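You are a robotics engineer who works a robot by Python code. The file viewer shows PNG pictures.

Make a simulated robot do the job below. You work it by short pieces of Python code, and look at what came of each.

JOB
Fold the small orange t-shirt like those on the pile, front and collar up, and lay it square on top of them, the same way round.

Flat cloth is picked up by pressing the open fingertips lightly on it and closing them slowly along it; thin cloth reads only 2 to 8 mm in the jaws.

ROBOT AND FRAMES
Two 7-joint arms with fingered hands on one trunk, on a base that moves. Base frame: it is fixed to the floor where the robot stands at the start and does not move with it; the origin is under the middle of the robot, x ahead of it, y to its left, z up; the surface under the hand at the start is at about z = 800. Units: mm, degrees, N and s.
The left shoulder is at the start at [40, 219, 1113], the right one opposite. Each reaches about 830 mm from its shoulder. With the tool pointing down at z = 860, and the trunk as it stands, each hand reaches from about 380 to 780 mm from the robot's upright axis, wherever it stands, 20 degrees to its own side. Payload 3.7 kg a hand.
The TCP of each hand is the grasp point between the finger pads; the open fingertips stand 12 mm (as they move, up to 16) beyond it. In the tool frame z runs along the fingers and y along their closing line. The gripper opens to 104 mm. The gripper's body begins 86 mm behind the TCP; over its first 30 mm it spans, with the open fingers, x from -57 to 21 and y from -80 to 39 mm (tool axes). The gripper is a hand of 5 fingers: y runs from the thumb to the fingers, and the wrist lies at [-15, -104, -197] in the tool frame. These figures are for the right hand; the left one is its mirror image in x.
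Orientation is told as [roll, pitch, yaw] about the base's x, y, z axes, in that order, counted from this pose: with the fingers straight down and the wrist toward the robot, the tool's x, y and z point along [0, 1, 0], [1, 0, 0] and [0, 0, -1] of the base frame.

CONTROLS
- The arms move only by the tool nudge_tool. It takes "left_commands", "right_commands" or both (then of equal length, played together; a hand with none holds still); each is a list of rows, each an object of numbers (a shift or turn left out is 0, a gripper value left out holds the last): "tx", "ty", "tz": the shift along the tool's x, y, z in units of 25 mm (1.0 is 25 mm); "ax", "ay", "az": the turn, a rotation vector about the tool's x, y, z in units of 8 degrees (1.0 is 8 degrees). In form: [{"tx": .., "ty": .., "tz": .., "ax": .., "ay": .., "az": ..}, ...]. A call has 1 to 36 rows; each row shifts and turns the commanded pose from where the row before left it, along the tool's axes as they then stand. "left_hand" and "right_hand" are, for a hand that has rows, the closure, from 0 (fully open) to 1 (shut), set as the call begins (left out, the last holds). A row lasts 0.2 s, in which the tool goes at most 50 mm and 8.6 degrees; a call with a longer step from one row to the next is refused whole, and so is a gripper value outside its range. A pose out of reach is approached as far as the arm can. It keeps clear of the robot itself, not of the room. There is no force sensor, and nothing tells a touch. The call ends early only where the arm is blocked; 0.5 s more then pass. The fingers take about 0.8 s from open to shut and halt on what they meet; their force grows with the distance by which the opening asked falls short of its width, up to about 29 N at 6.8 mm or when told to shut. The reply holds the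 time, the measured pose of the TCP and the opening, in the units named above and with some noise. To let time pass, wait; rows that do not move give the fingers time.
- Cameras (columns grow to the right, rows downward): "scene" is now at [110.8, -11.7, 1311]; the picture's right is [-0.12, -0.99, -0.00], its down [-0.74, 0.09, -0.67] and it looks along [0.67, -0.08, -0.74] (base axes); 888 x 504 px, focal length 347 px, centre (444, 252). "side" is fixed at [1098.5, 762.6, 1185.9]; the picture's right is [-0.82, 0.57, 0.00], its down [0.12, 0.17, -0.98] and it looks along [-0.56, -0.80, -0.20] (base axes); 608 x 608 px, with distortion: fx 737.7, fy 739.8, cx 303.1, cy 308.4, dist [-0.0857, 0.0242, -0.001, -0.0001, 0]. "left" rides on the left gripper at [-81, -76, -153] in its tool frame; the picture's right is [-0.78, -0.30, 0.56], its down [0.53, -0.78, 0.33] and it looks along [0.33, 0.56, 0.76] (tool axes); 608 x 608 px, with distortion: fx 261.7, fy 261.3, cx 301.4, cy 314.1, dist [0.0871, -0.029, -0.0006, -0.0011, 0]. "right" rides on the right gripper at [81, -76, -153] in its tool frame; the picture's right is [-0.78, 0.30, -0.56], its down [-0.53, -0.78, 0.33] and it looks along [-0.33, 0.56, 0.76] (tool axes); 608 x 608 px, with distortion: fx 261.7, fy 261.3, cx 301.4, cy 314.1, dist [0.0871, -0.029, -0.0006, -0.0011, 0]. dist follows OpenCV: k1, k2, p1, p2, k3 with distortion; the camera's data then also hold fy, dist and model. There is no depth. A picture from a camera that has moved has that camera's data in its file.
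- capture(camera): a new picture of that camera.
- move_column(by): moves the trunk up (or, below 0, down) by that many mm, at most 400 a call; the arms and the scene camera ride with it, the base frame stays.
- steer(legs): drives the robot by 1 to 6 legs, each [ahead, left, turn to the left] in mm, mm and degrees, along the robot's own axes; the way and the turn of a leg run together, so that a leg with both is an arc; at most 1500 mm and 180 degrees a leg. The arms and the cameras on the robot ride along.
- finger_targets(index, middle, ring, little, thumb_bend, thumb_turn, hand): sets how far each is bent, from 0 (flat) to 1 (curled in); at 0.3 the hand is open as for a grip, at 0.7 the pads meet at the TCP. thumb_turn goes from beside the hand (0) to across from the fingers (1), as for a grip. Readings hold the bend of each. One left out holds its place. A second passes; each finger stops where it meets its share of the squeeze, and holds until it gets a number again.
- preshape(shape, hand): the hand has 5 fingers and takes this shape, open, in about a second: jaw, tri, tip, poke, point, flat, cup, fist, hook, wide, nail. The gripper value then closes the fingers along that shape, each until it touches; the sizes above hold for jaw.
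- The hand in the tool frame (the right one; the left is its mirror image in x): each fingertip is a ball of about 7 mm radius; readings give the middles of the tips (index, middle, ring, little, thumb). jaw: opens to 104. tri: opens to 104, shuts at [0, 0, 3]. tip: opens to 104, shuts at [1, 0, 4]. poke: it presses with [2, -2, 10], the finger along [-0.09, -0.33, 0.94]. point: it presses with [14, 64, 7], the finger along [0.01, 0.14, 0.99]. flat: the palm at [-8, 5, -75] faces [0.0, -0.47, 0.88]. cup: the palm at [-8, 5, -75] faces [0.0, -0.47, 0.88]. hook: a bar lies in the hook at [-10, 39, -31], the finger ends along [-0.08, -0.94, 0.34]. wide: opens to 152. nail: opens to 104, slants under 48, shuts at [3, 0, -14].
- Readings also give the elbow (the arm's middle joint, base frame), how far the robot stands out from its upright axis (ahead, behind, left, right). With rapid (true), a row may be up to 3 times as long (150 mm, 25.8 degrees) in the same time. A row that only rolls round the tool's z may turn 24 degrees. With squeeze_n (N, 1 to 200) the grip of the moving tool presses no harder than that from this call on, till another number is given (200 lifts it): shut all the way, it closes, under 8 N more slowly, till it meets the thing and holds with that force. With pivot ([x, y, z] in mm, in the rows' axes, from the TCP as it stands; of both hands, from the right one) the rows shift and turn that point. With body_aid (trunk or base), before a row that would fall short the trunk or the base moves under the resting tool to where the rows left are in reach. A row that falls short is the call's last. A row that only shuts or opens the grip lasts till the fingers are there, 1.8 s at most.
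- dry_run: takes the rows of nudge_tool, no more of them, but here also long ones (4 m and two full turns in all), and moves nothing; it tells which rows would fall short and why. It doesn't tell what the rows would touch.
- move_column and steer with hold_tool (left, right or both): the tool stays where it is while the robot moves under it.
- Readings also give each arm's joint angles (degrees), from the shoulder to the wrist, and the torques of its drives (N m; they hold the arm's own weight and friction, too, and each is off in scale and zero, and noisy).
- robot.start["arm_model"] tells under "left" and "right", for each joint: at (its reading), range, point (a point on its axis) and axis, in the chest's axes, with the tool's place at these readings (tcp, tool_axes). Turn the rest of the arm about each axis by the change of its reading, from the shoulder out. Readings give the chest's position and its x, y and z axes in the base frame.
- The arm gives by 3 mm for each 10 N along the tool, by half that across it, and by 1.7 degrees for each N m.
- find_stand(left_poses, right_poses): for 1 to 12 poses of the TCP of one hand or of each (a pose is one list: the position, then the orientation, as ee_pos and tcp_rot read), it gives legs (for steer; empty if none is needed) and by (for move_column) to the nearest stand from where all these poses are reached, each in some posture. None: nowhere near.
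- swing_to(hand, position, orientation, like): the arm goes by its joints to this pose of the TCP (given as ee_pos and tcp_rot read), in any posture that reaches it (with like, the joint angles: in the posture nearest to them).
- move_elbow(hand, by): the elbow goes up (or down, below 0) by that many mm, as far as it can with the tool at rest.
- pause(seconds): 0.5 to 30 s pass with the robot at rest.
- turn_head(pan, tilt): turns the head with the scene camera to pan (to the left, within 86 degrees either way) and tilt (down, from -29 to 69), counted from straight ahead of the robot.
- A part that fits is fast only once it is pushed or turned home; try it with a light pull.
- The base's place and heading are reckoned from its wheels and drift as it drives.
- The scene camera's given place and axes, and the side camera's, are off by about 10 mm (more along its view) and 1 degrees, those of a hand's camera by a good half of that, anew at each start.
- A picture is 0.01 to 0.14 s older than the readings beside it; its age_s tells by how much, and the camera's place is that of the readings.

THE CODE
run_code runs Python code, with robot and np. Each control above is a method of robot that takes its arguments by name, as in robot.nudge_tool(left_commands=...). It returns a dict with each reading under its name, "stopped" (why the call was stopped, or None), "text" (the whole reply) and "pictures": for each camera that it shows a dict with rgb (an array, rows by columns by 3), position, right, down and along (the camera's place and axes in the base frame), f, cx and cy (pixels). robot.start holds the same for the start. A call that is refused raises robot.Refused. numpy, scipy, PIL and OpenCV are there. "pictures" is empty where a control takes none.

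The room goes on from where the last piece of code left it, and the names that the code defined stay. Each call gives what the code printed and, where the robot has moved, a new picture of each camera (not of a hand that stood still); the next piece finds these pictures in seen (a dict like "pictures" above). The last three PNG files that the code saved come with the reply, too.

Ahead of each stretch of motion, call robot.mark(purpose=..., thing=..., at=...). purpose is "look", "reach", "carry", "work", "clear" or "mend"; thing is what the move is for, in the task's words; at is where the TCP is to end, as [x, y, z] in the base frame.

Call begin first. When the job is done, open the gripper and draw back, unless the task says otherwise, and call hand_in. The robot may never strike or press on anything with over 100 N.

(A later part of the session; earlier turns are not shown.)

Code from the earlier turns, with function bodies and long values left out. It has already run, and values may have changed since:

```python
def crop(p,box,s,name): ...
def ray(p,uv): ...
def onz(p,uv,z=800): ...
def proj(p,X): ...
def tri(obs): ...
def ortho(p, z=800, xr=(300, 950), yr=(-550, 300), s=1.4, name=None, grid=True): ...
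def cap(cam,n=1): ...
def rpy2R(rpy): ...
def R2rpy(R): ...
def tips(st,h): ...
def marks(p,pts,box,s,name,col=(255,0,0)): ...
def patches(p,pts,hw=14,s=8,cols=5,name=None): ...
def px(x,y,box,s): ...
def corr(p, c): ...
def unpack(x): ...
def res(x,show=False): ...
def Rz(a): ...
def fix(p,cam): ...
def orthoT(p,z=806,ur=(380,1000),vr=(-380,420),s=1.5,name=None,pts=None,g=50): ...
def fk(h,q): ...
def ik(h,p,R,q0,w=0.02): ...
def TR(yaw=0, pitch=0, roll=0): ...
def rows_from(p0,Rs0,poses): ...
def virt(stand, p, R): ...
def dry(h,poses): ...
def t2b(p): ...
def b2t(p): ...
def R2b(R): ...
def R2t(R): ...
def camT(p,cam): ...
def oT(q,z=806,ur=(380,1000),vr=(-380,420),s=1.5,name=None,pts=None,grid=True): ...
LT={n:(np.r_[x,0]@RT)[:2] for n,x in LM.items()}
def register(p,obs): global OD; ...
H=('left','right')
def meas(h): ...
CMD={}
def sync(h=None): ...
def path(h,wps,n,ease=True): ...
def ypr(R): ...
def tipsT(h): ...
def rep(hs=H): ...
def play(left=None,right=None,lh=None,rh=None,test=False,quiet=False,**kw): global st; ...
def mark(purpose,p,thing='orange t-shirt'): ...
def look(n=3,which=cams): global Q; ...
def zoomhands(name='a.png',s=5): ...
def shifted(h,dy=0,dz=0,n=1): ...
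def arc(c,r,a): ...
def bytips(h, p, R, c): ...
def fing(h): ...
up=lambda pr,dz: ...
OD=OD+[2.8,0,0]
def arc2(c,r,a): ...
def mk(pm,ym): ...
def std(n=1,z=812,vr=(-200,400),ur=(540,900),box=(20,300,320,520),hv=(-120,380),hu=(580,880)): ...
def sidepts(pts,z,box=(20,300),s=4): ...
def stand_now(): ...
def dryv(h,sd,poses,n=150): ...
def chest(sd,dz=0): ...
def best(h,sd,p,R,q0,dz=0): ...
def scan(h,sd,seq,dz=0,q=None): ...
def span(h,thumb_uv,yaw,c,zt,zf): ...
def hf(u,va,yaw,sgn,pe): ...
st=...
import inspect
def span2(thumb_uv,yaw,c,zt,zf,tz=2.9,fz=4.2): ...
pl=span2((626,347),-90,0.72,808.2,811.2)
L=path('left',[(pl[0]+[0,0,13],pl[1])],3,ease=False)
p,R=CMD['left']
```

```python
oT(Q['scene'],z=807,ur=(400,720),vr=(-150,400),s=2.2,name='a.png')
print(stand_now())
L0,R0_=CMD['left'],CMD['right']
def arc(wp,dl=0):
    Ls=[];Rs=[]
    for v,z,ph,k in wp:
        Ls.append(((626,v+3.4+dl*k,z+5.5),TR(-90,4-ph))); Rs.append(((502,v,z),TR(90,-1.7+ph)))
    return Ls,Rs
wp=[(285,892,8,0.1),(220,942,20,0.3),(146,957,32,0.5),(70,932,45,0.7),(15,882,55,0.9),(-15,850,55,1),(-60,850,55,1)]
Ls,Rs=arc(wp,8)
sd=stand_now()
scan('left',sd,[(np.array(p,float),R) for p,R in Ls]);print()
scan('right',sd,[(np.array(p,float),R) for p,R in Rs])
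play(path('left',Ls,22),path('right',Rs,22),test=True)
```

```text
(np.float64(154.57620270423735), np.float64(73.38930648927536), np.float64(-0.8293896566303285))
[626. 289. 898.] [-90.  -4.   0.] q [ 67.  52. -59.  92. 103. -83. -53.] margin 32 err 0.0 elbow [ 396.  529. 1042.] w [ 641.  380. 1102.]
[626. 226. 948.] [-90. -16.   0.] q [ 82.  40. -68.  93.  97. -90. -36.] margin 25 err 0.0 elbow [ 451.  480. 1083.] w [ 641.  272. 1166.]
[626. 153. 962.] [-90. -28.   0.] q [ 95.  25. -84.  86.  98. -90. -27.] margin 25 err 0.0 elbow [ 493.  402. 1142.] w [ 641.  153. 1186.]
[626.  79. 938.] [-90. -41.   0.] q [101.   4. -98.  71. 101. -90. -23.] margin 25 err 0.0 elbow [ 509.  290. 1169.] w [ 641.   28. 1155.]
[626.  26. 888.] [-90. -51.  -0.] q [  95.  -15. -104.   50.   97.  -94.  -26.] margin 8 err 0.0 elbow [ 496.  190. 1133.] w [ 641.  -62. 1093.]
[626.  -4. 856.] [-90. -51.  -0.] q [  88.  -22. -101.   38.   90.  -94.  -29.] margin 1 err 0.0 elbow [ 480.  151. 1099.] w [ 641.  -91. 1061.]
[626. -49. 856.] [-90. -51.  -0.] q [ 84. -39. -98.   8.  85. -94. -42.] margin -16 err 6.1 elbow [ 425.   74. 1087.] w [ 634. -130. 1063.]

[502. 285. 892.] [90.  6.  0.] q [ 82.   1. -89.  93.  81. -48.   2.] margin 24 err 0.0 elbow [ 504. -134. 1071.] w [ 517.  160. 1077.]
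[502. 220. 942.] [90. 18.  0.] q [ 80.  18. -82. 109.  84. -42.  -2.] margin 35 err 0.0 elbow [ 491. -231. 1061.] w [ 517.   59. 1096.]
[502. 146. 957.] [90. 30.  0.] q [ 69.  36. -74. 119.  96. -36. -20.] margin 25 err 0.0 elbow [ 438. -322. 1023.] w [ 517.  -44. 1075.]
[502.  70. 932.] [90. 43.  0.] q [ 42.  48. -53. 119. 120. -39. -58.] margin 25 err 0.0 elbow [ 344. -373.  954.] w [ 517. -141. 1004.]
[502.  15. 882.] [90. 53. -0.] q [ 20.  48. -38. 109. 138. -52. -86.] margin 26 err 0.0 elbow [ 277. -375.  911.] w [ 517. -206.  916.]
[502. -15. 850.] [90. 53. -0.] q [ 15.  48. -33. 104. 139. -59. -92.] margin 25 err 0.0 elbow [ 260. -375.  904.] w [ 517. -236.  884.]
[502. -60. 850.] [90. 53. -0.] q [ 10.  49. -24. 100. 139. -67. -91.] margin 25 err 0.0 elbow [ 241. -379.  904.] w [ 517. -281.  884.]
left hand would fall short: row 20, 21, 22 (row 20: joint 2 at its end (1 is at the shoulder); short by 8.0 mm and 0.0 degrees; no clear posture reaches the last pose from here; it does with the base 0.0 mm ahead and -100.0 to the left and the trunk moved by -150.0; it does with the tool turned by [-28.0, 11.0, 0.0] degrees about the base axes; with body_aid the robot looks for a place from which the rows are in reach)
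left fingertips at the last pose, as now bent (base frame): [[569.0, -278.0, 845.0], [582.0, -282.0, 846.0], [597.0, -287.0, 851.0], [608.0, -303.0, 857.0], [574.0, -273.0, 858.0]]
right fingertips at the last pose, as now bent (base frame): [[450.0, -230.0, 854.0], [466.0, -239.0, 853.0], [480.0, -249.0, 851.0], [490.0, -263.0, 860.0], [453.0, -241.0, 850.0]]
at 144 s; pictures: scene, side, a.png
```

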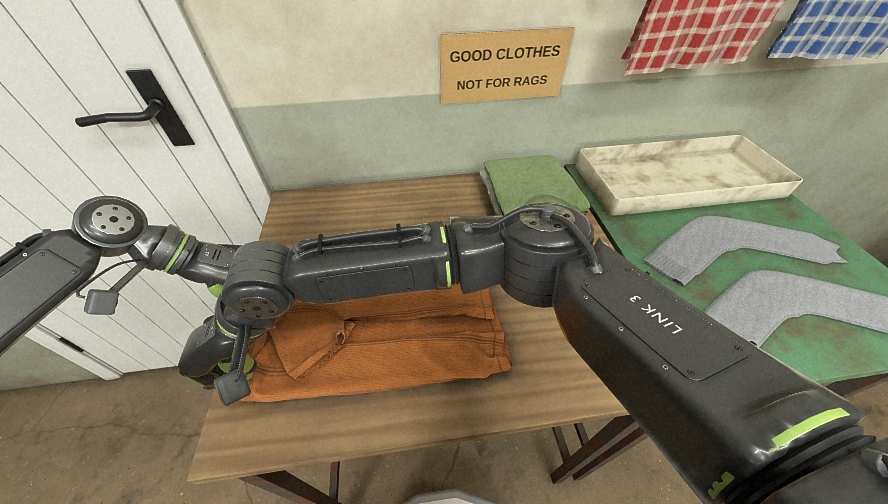

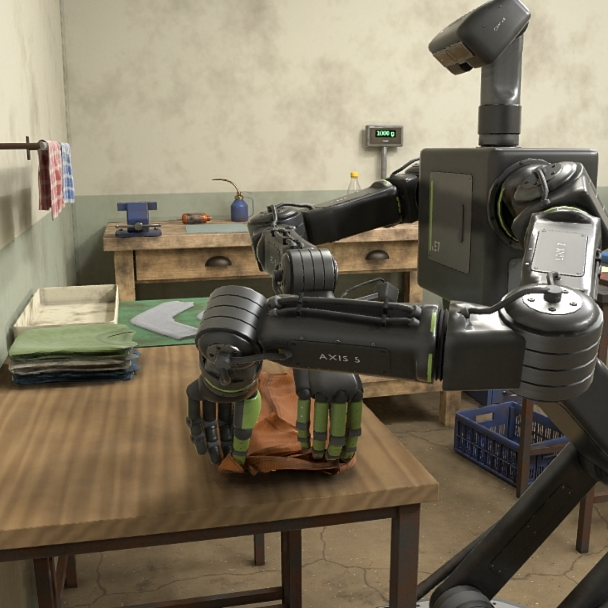

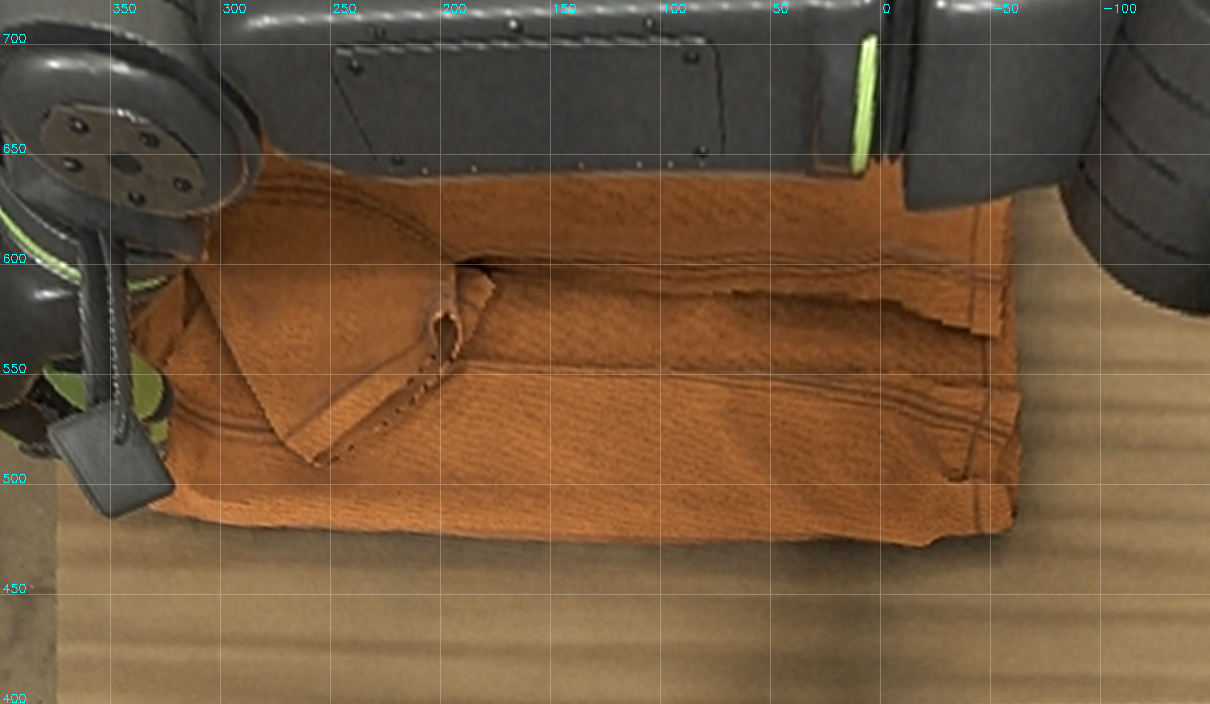

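```python
sd=stand_now(); sd2=(sd[0],sd[1]-115,sd[2])
A1=[(285,890,8,0.1),(212,942,24,0.3)]
A2=[(97,942,24,0.3),(55,925,42,0.6),(18,888,54,0.9),(-15,850,56,1),(-80,865,56,1)]
for h,i in(('left',0),('right',1)):
    q=scan(h,sd,[(np.array(p,float),R) for p,R in arc(A1,6)[i]])
    scan(h,sd2,[(np.array(p,float),R) for p,R in arc(A2,6)[i]],q=q);print()
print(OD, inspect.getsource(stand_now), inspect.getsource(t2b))
```

```text
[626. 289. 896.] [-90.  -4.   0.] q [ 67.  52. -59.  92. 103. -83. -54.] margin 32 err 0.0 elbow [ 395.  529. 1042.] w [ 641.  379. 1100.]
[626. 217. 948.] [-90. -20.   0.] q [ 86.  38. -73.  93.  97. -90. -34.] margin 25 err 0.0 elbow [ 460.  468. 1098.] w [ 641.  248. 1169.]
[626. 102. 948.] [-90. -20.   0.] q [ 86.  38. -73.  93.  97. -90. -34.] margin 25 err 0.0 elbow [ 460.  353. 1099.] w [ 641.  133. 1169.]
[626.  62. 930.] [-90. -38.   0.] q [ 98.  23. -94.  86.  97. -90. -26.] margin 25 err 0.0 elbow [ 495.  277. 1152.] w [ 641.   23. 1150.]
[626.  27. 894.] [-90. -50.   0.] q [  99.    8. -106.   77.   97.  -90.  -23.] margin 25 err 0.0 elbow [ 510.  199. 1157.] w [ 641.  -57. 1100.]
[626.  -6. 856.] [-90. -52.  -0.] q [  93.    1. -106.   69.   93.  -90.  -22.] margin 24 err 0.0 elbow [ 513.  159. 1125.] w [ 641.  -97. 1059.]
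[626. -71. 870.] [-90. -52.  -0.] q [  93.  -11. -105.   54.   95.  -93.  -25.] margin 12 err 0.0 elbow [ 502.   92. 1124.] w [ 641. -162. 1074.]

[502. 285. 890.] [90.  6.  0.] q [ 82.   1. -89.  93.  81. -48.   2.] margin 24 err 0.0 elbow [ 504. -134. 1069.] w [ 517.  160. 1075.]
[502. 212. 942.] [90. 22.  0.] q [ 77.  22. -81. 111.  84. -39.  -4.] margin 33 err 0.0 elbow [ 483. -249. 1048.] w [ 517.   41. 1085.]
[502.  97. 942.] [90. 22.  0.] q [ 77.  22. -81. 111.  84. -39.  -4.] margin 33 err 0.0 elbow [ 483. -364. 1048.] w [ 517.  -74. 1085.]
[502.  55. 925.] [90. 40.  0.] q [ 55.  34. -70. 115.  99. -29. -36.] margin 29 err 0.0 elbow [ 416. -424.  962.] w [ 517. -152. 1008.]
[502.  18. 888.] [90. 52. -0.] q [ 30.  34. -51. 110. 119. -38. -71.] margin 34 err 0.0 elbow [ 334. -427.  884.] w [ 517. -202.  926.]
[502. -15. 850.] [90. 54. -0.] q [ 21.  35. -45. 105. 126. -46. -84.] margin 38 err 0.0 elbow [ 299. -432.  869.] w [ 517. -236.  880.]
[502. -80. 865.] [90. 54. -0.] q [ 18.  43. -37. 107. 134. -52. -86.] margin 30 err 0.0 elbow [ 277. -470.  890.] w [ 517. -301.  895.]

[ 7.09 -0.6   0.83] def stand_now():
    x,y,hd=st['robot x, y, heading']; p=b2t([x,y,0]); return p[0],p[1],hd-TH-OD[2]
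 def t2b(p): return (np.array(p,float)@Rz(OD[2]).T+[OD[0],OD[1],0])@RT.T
at 144 s; pictures: none, as the robot has not moved
```

```python
mark('work',(564,18,890))
Ls,Rs=arc(A1,6)
L=path('left',Ls,9);R=path('right',Rs,9)
if play(L,R,test=True):
    play(L,R)
    c0={h:CMD[h] for h in H}; s0=stand_now()
    st=robot.steer(legs=[[1.5,-115,0]])
    print(st['stopped'],stand_now()); sync(); rep()
look(1)
crop(Q['side'],(100,250,420,520),4,'b.png')
```

```text
every row is in reach
left at [626.  217.1 947.3] ypr [-89.8 -20.1   0.1] err [-0.  -0.1 -0.2] gap 6.5 bend [0.69, 0.7, 0.7, 0.71, 0.69, 1.0] 
   tipz [941.3 941.1 944.9 956.5 948.7] tips [[-2.3, 9.7, 2.8], [11.1, 9.3, 3.2], [27.0, 5.0, 0.8], [42.5, 7.4, -12.4], [1.1, -4.3, 0.1]] 
   tq [16.66, 1.49, 7.74, 0.23, 0.27, 0.43, 0.04] q [81.5, 37.3, -67.1, 94.5, 93.5, -93.8, -32.4]
right at [502.2 211.3 942.5] ypr [90.  22.3 -0.1] err [ 0.2 -0.7  0.5] gap 0.0 bend [0.68, 0.7, 0.71, 0.71, 0.73, 1.0] 
   tipz [941.3 941.1 941.9 954.6 942.3] tips [[6.4, 8.0, 4.6], [-12.2, 5.3, 3.7], [-27.4, 2.8, 1.8], [-43.1, 3.0, -11.8], [0.1, -0.3, 0.1]] 
   tq [13.52, 0.89, 6.6, 1.88, 0.01, 0.89, 0.0] q [74.9, 21.7, -78.8, 113.0, 81.2, -41.1, -2.7]
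None (np.float64(158.74350924700974), np.float64(-42.31464139574093), np.float64(-1.0293896566303278))
left at [625.4  99.9 947.1] ypr [-89.8 -20.    0.1] err [0. 0. 0.] gap 6.5 bend [0.69, 0.7, 0.7, 0.71, 0.69, 1.0] 
   tipz [941.1 940.9 944.7 956.3 948.5] tips [[-2.3, 9.7, 2.8], [11.1, 9.3, 3.2], [27.0, 5.0, 0.8], [42.5, 7.4, -12.4], [1.1, -4.3, 0.1]] 
   tq [16.85, 2.58, 7.8, 0.59, 0.27, 0.31, -0.02] q [81.4, 37.2, -67.1, 94.5, 93.6, -93.7, -32.4]
right at [501.8  94.5 942.6] ypr [90.  22.3 -0.1] err [0. 0. 0.] gap 0.0 bend [0.68, 0.7, 0.71, 0.71, 0.73, 1.0] 
   tipz [941.4 941.2 942.  954.7 942.4] tips [[6.4, 8.0, 4.6], [-12.2, 5.3, 3.7], [-27.4, 2.8, 1.8], [-43.1, 3.0, -11.8], [0.1, -0.3, 0.1]] 
   tq [12.49, -0.38, 6.33, 1.22, -0.17, 1.1, -0.05] q [75.0, 21.7, -78.8, 113.0, 81.3, -41.2, -2.7]
at 149 s; pictures: scene, right, left, side, b.png
```

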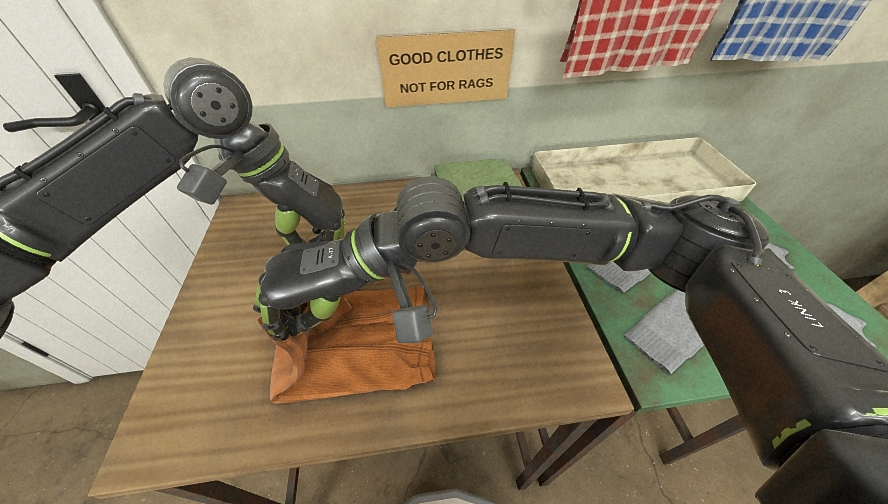

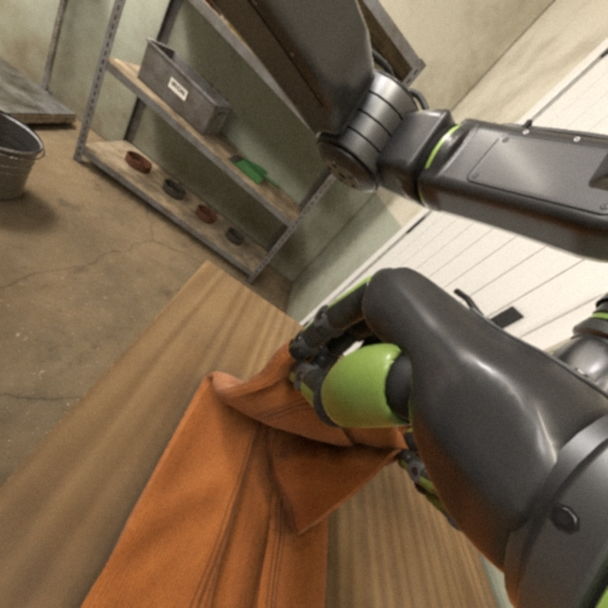

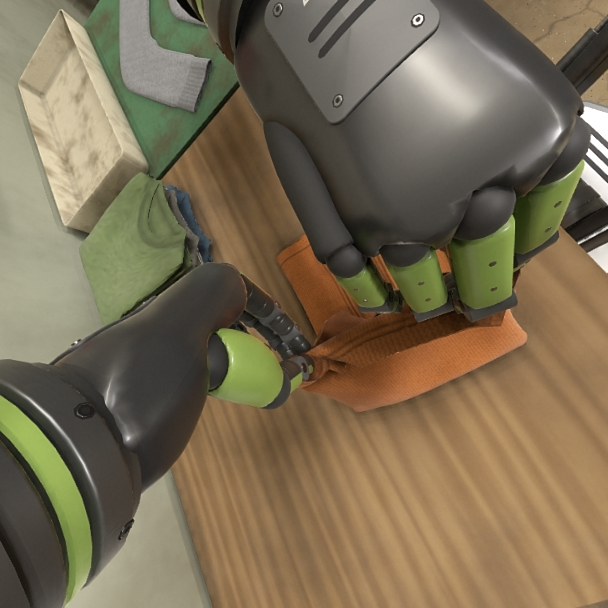

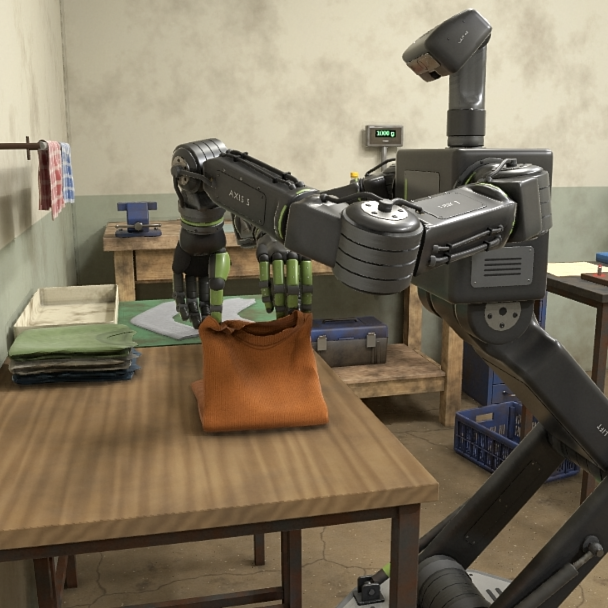

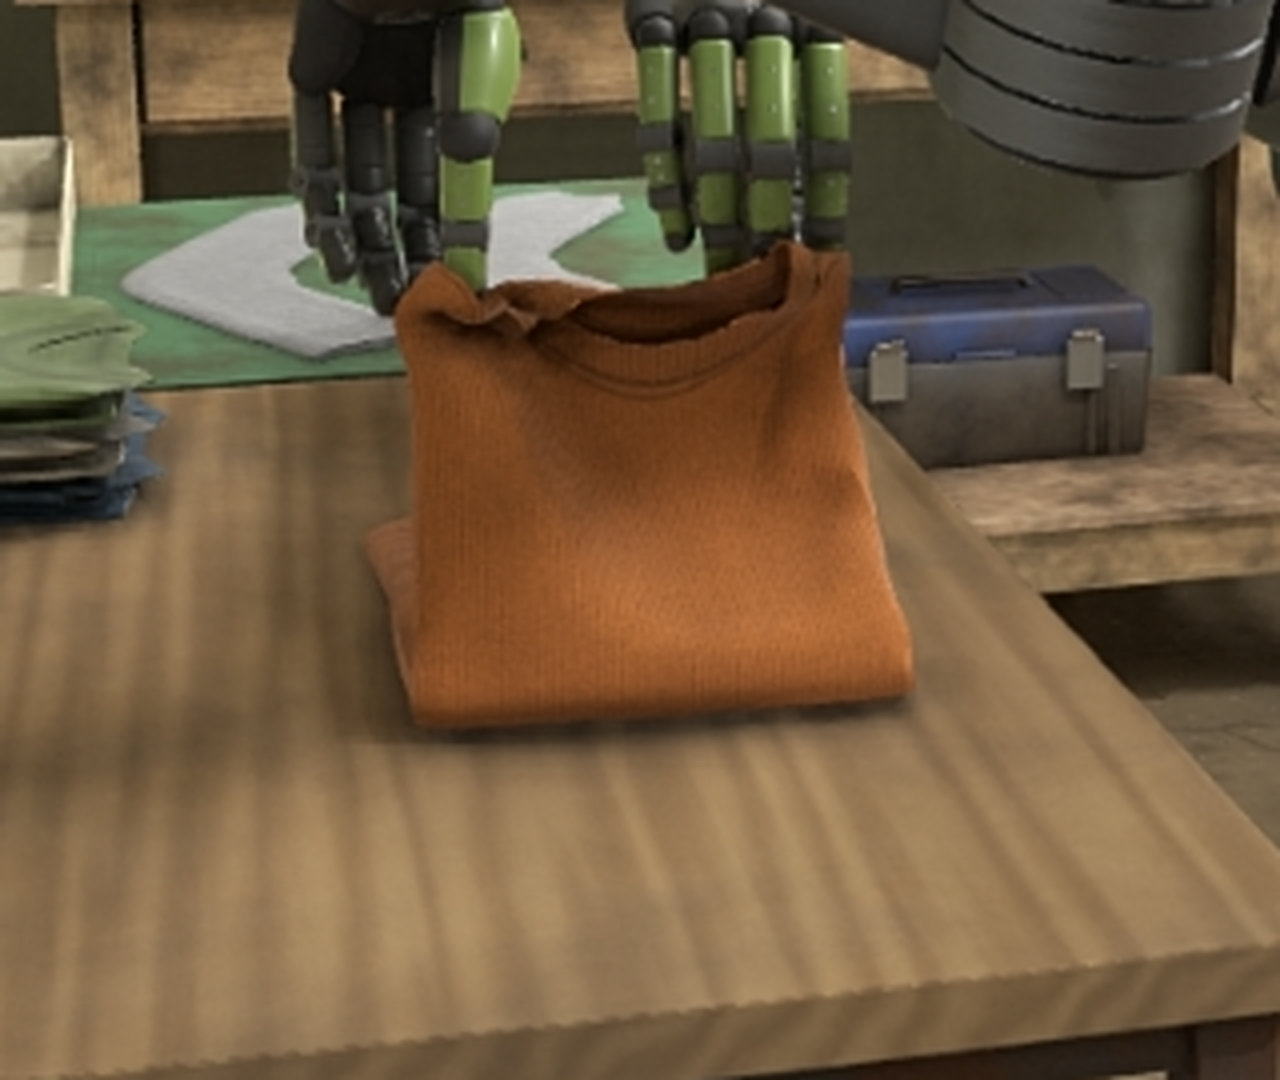

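```python
look(3)
oT(Q['scene'],z=802,ur=(380,1000),vr=(-380,420),s=1.5,name='a.png')
oT(Q['side'],z=806,ur=(400,720),vr=(-150,400),s=2.2,name='b.png')
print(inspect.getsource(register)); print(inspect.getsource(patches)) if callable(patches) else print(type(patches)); print(LT)
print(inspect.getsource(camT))
```

```text
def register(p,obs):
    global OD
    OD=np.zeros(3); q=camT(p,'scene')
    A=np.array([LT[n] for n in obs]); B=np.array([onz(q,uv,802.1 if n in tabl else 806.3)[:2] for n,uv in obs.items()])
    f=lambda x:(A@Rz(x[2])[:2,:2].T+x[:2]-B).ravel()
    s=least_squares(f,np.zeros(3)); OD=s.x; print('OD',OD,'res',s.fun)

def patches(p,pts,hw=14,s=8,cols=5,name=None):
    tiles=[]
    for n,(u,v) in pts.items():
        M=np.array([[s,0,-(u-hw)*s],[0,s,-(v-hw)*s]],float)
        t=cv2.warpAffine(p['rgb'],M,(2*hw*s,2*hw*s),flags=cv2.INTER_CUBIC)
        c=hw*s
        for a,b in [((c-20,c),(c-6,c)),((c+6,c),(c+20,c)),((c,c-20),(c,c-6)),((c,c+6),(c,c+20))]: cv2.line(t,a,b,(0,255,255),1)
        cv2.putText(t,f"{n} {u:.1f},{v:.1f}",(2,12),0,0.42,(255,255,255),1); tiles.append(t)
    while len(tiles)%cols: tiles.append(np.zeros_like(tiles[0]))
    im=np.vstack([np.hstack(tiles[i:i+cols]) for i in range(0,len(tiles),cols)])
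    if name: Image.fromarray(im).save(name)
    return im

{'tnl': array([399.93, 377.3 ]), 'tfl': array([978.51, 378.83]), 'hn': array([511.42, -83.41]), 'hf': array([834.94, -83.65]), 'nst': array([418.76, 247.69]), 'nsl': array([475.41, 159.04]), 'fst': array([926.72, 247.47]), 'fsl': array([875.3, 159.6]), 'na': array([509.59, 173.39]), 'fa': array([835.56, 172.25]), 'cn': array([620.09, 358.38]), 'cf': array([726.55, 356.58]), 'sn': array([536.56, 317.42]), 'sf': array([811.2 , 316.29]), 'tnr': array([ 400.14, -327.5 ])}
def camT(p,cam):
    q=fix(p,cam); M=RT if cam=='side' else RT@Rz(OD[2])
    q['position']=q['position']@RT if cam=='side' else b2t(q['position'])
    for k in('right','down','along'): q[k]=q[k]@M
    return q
at 149 s; pictures: a.png, b.png
```

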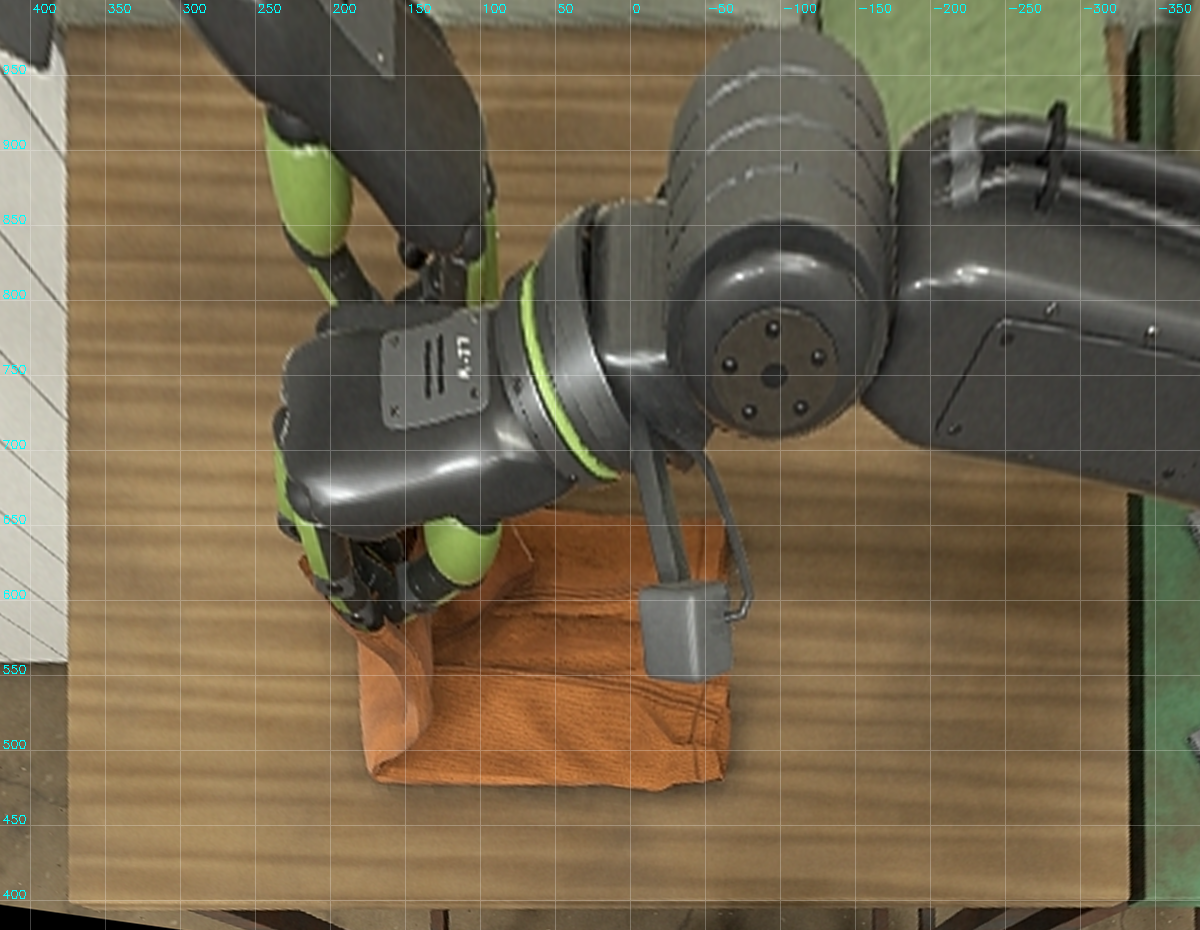

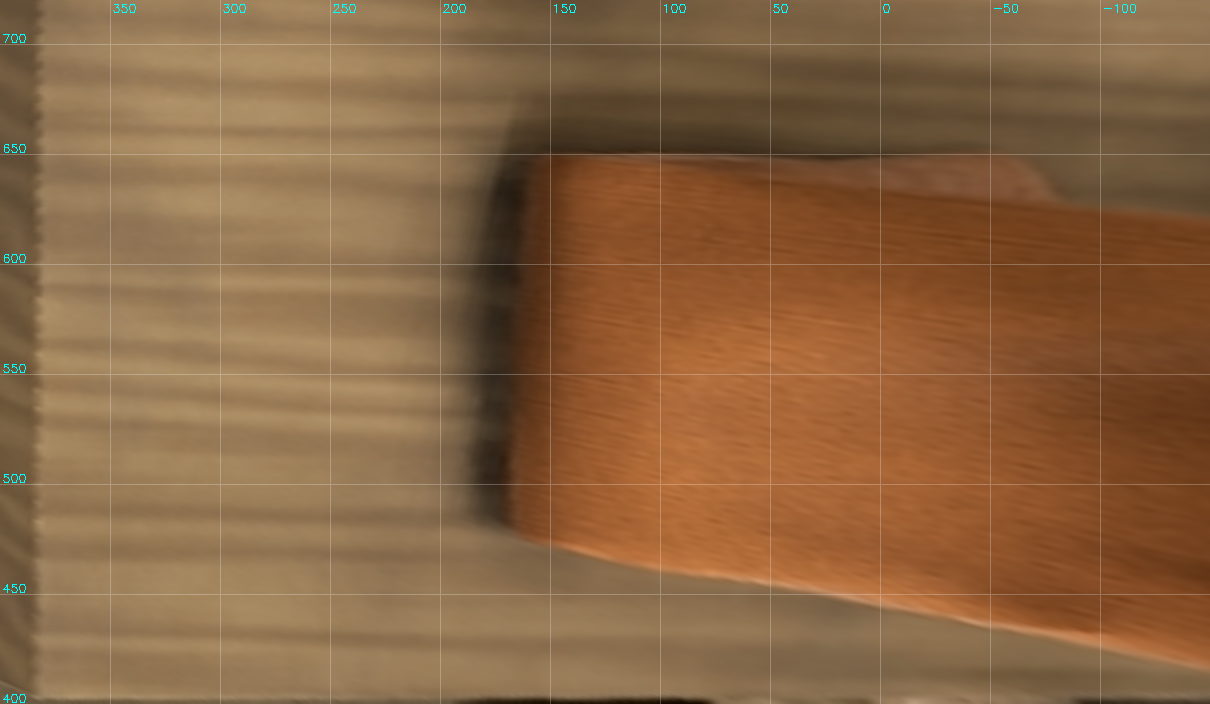

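```python
p0=cap('scene',3)
pr={n:proj(Q['scene'],np.array([*LT[n],802.1])) for n in('tnl','tnr','tfl')}
print(pr)
patches(p0,{n:tuple(np.ravel(v)[:2]) for n,v in pr.items()},cols=3,name='c.png')
Ls,Rs=arc([(55,922,42,0.6),(18,884,54,0.9)],14)
L=path('left',Ls,8);R=path('right',Rs,8)
mark('work',(564,18,885))
if play(L,R,test=True): play(L,R)
print(b2t(st['right_elbow']),b2t(st['left_elbow']))
look(2)
oT(Q['scene'],z=808,ur=(400,720),vr=(-150,250),s=3,name='a.png')
crop(Q['side'],(140,290,380,460),5,'b.png')
```

```text
{'tnl': array([[ 84.86, 494.83]]), 'tnr': array([[630.76, 409.65]]), 'tfl': array([[220.58, 196.37]])}
every row is in reach
left at [626.1  34.3 889.9] ypr [-89.9 -50.1  -0. ] err [0.1 0.3 0.4] gap 5.8 bend [0.69, 0.7, 0.71, 0.71, 0.69, 1.0] 
   tipz [880.7 882.8 886.3 892.2 893.1] tips [[-2.3, 9.7, 2.8], [10.4, 7.8, 1.7], [27.3, 4.0, 0.9], [42.5, 7.4, -12.4], [1.1, -4.3, 0.1]] 
   tq [18.46, 1.65, 7.3, 0.15, -0.04, -0.17, 0.01] q [86.9, 11.5, -88.4, 79.7, 81.9, -102.5, -21.7]
right at [501.8  19.6 883.9] ypr [89.9 52.2  0.2] err [-0.2  1.6 -0.1] gap 0.0 bend [0.68, 0.7, 0.71, 0.71, 0.73, 1.0] 
   tipz [887.4 885.8 885.  893.4 883.6] tips [[6.4, 8.0, 4.6], [-12.2, 5.3, 3.7], [-27.4, 2.8, 1.8], [-43.1, 3.0, -11.8], [0.1, -0.3, 0.1]] 
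   tq [10.12, 2.32, 4.83, 4.72, 0.61, 0.34, -0.03] q [32.0, 35.7, -55.2, 111.1, 122.2, -34.6, -73.3]
[ 343.   -435.29  893.1 ] [ 513.97  216.44 1097.  ]
at 151 s; pictures: scene, right, left, side, c.png, a.png, b.png
```

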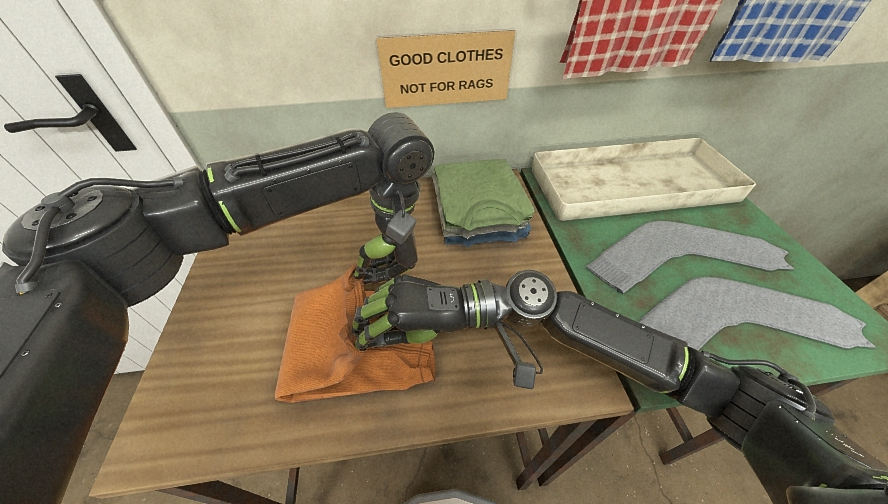

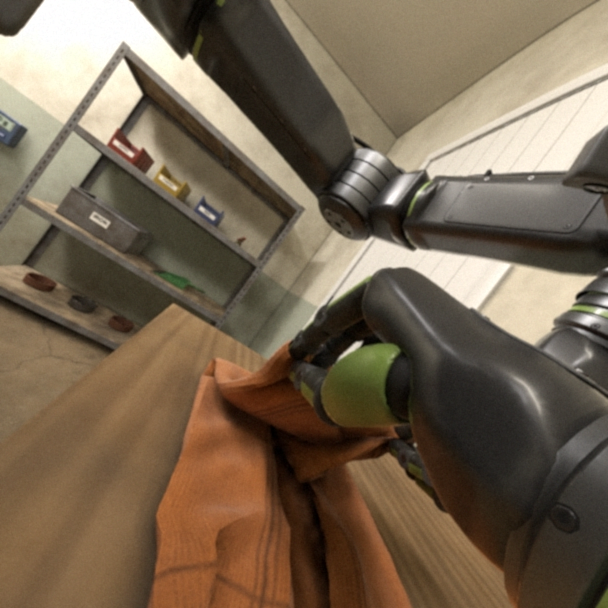

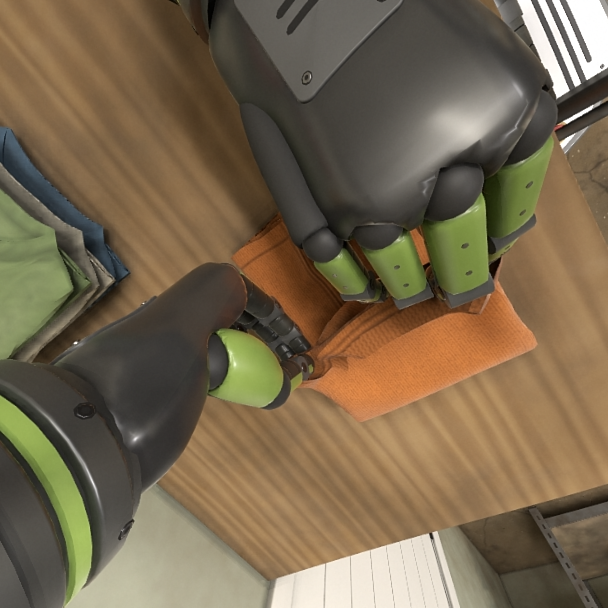

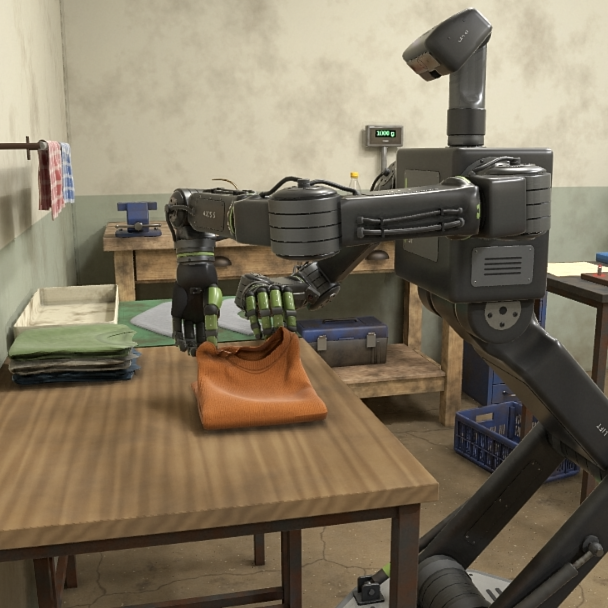

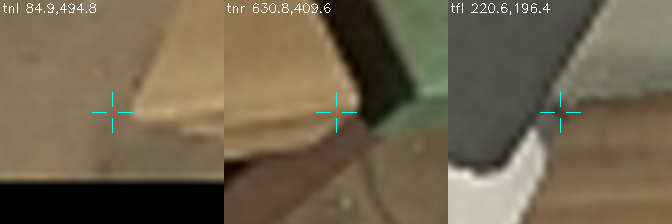

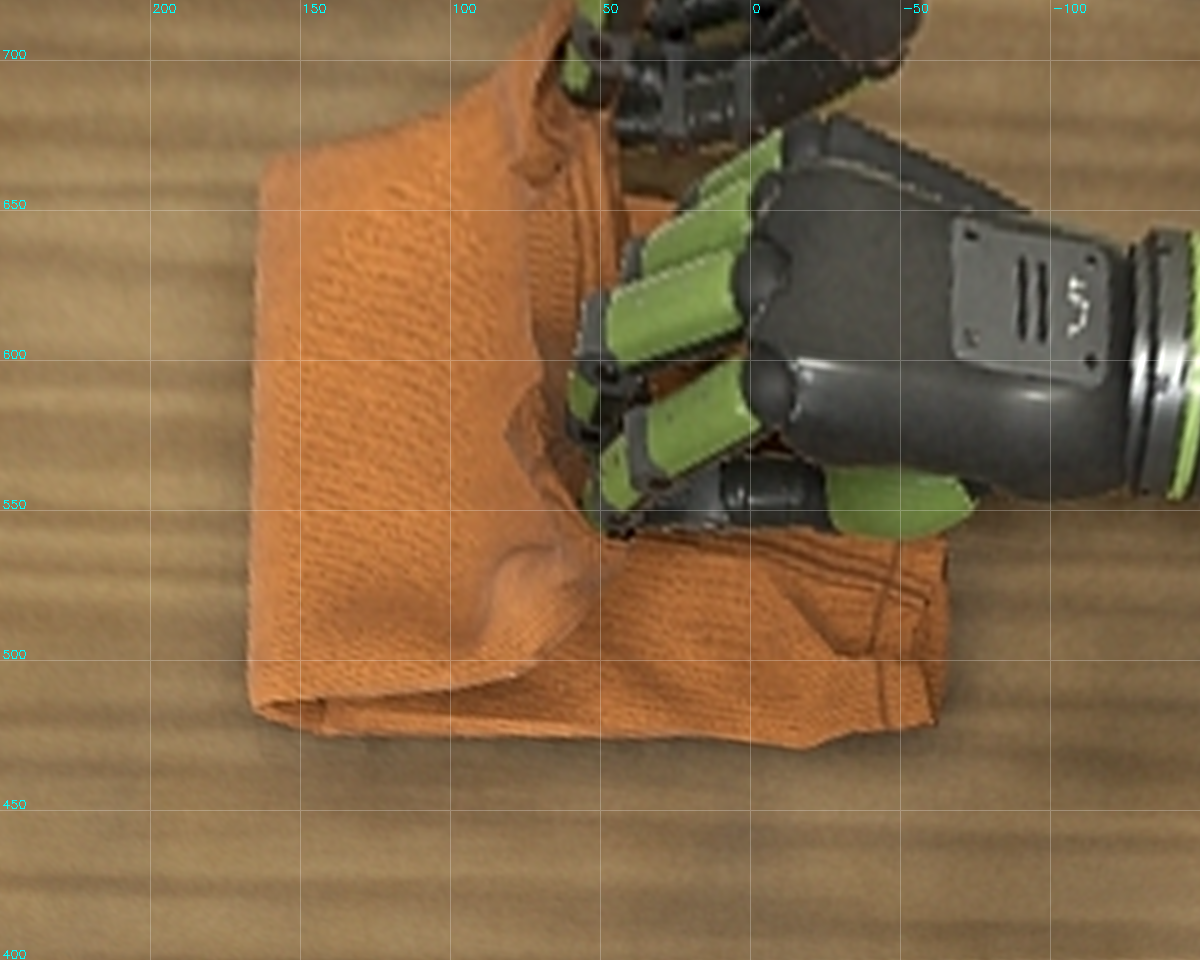

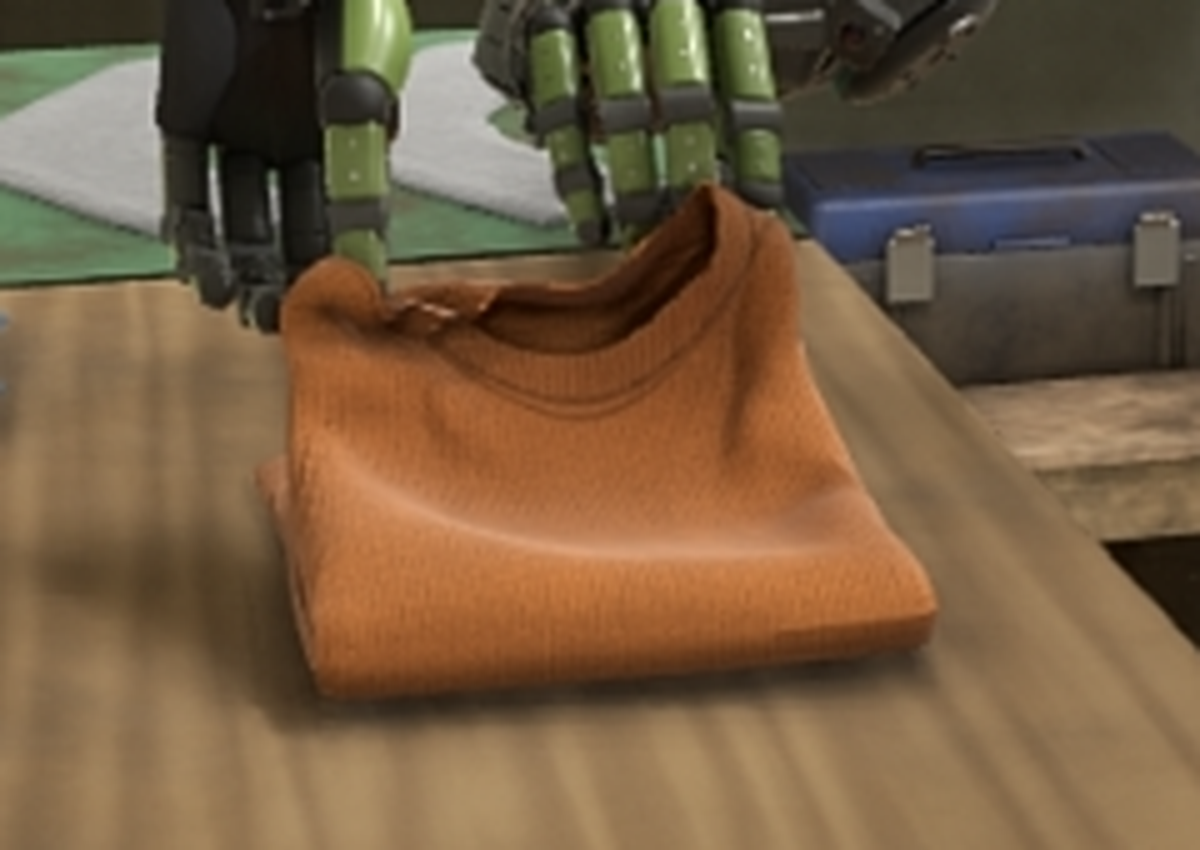

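```python
cb={h:(t2b(CMD[h][0]),R2b(CMD[h][1])) for h in H}
register(p0,{'tnl':(87.6,495.3),'tnr':(633.7,409.2)})
for h in H: CMD[h]=(b2t(cb[h][0]),R2t(cb[h][1]))
rep()
def arc2(wp,dl):
    return ([((626,v+dl,z+5.5),TR(-90,4-ph)) for v,z,ph in wp],[((501,v,z),TR(90,-1.7+ph)) for v,z,ph in wp])
Ls,Rs=arc2([(-3,862,55),(-25,848,55)],17)
L=path('left',Ls,6);R=path('right',Rs,6)
mark('work',(564,-17,850))
if play(L,R,test=True): play(L,R)
print(b2t(st['right_elbow']),b2t(st['left_elbow']))
look(2)
oT(Q['scene'],z=808,ur=(400,720),vr=(-150,250),s=3,name='a.png')
crop(Q['side'],(140,290,380,460),5,'b.png')
```

```text
OD [ 6.69 -5.11  0.91] res [ 0.01 -0.35 -0.01  0.35]
left at [626.7  37.9 889.9] ypr [-90.  -50.1  -0. ] err [0.1 0.3 0.4] gap 5.8 bend [0.69, 0.7, 0.71, 0.71, 0.69, 1.0] 
   tipz [880.7 882.8 886.3 892.2 893.1] tips [[-2.3, 9.7, 2.8], [10.4, 7.8, 1.7], [27.3, 4.0, 0.9], [42.5, 7.4, -12.4], [1.1, -4.3, 0.1]] 
   tq [18.46, 1.65, 7.3, 0.15, -0.04, -0.17, 0.01] q [86.9, 11.5, -88.4, 79.7, 81.9, -102.5, -21.7]
right at [502.3  23.4 883.9] ypr [89.8 52.2  0.2] err [-0.1  1.6 -0.1] gap 0.0 bend [0.68, 0.7, 0.71, 0.71, 0.73, 1.0] 
   tipz [887.4 885.8 885.  893.4 883.6] tips [[6.4, 8.0, 4.6], [-12.2, 5.3, 3.7], [-27.4, 2.8, 1.8], [-43.1, 3.0, -11.8], [0.1, -0.3, 0.1]] 
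   tq [10.12, 2.32, 4.83, 4.72, 0.61, 0.34, -0.03] q [32.0, 35.7, -55.2, 111.1, 122.2, -34.6, -73.3]
every row is in reach
left at [626.1  -7.3 853.8] ypr [-90.1 -51.2   0. ] err [0.1 0.7 0.3] gap 5.8 bend [0.69, 0.7, 0.71, 0.71, 0.69, 1.0] 
   tipz [844.5 846.7 850.1 855.8 857.1] tips [[-2.3, 9.7, 2.8], [10.4, 7.8, 1.7], [27.3, 4.0, 0.9], [42.5, 7.4, -12.4], [1.1, -4.3, 0.1]] 
   tq [18.27, 1.21, 7.01, 0.62, -0.05, -0.16, -0.02] q [83.7, 2.7, -90.4, 70.8, 79.1, -100.4, -21.4]
right at [501.  -24.4 848. ] ypr [89.9 53.3  0.1] err [-0.   0.6  0. ] gap 0.0 bend [0.68, 0.7, 0.71, 0.71, 0.73, 1.0] 
   tipz [851.7 850.  849.1 857.4 847.7] tips [[6.4, 8.0, 4.6], [-12.2, 5.3, 3.7], [-27.4, 2.8, 1.8], [-43.1, 3.0, -11.8], [0.1, -0.3, 0.1]] 
   tq [8.86, 3.32, 4.98, 4.56, 0.69, 0.09, 0.01] q [23.4, 39.5, -48.3, 107.5, 130.5, -42.9, -86.0]
[ 304.86 -449.13  884.1 ] [ 515.58  171.37 1077.  ]
at 154 s; pictures: scene, right, left, side, a.png, b.png
```

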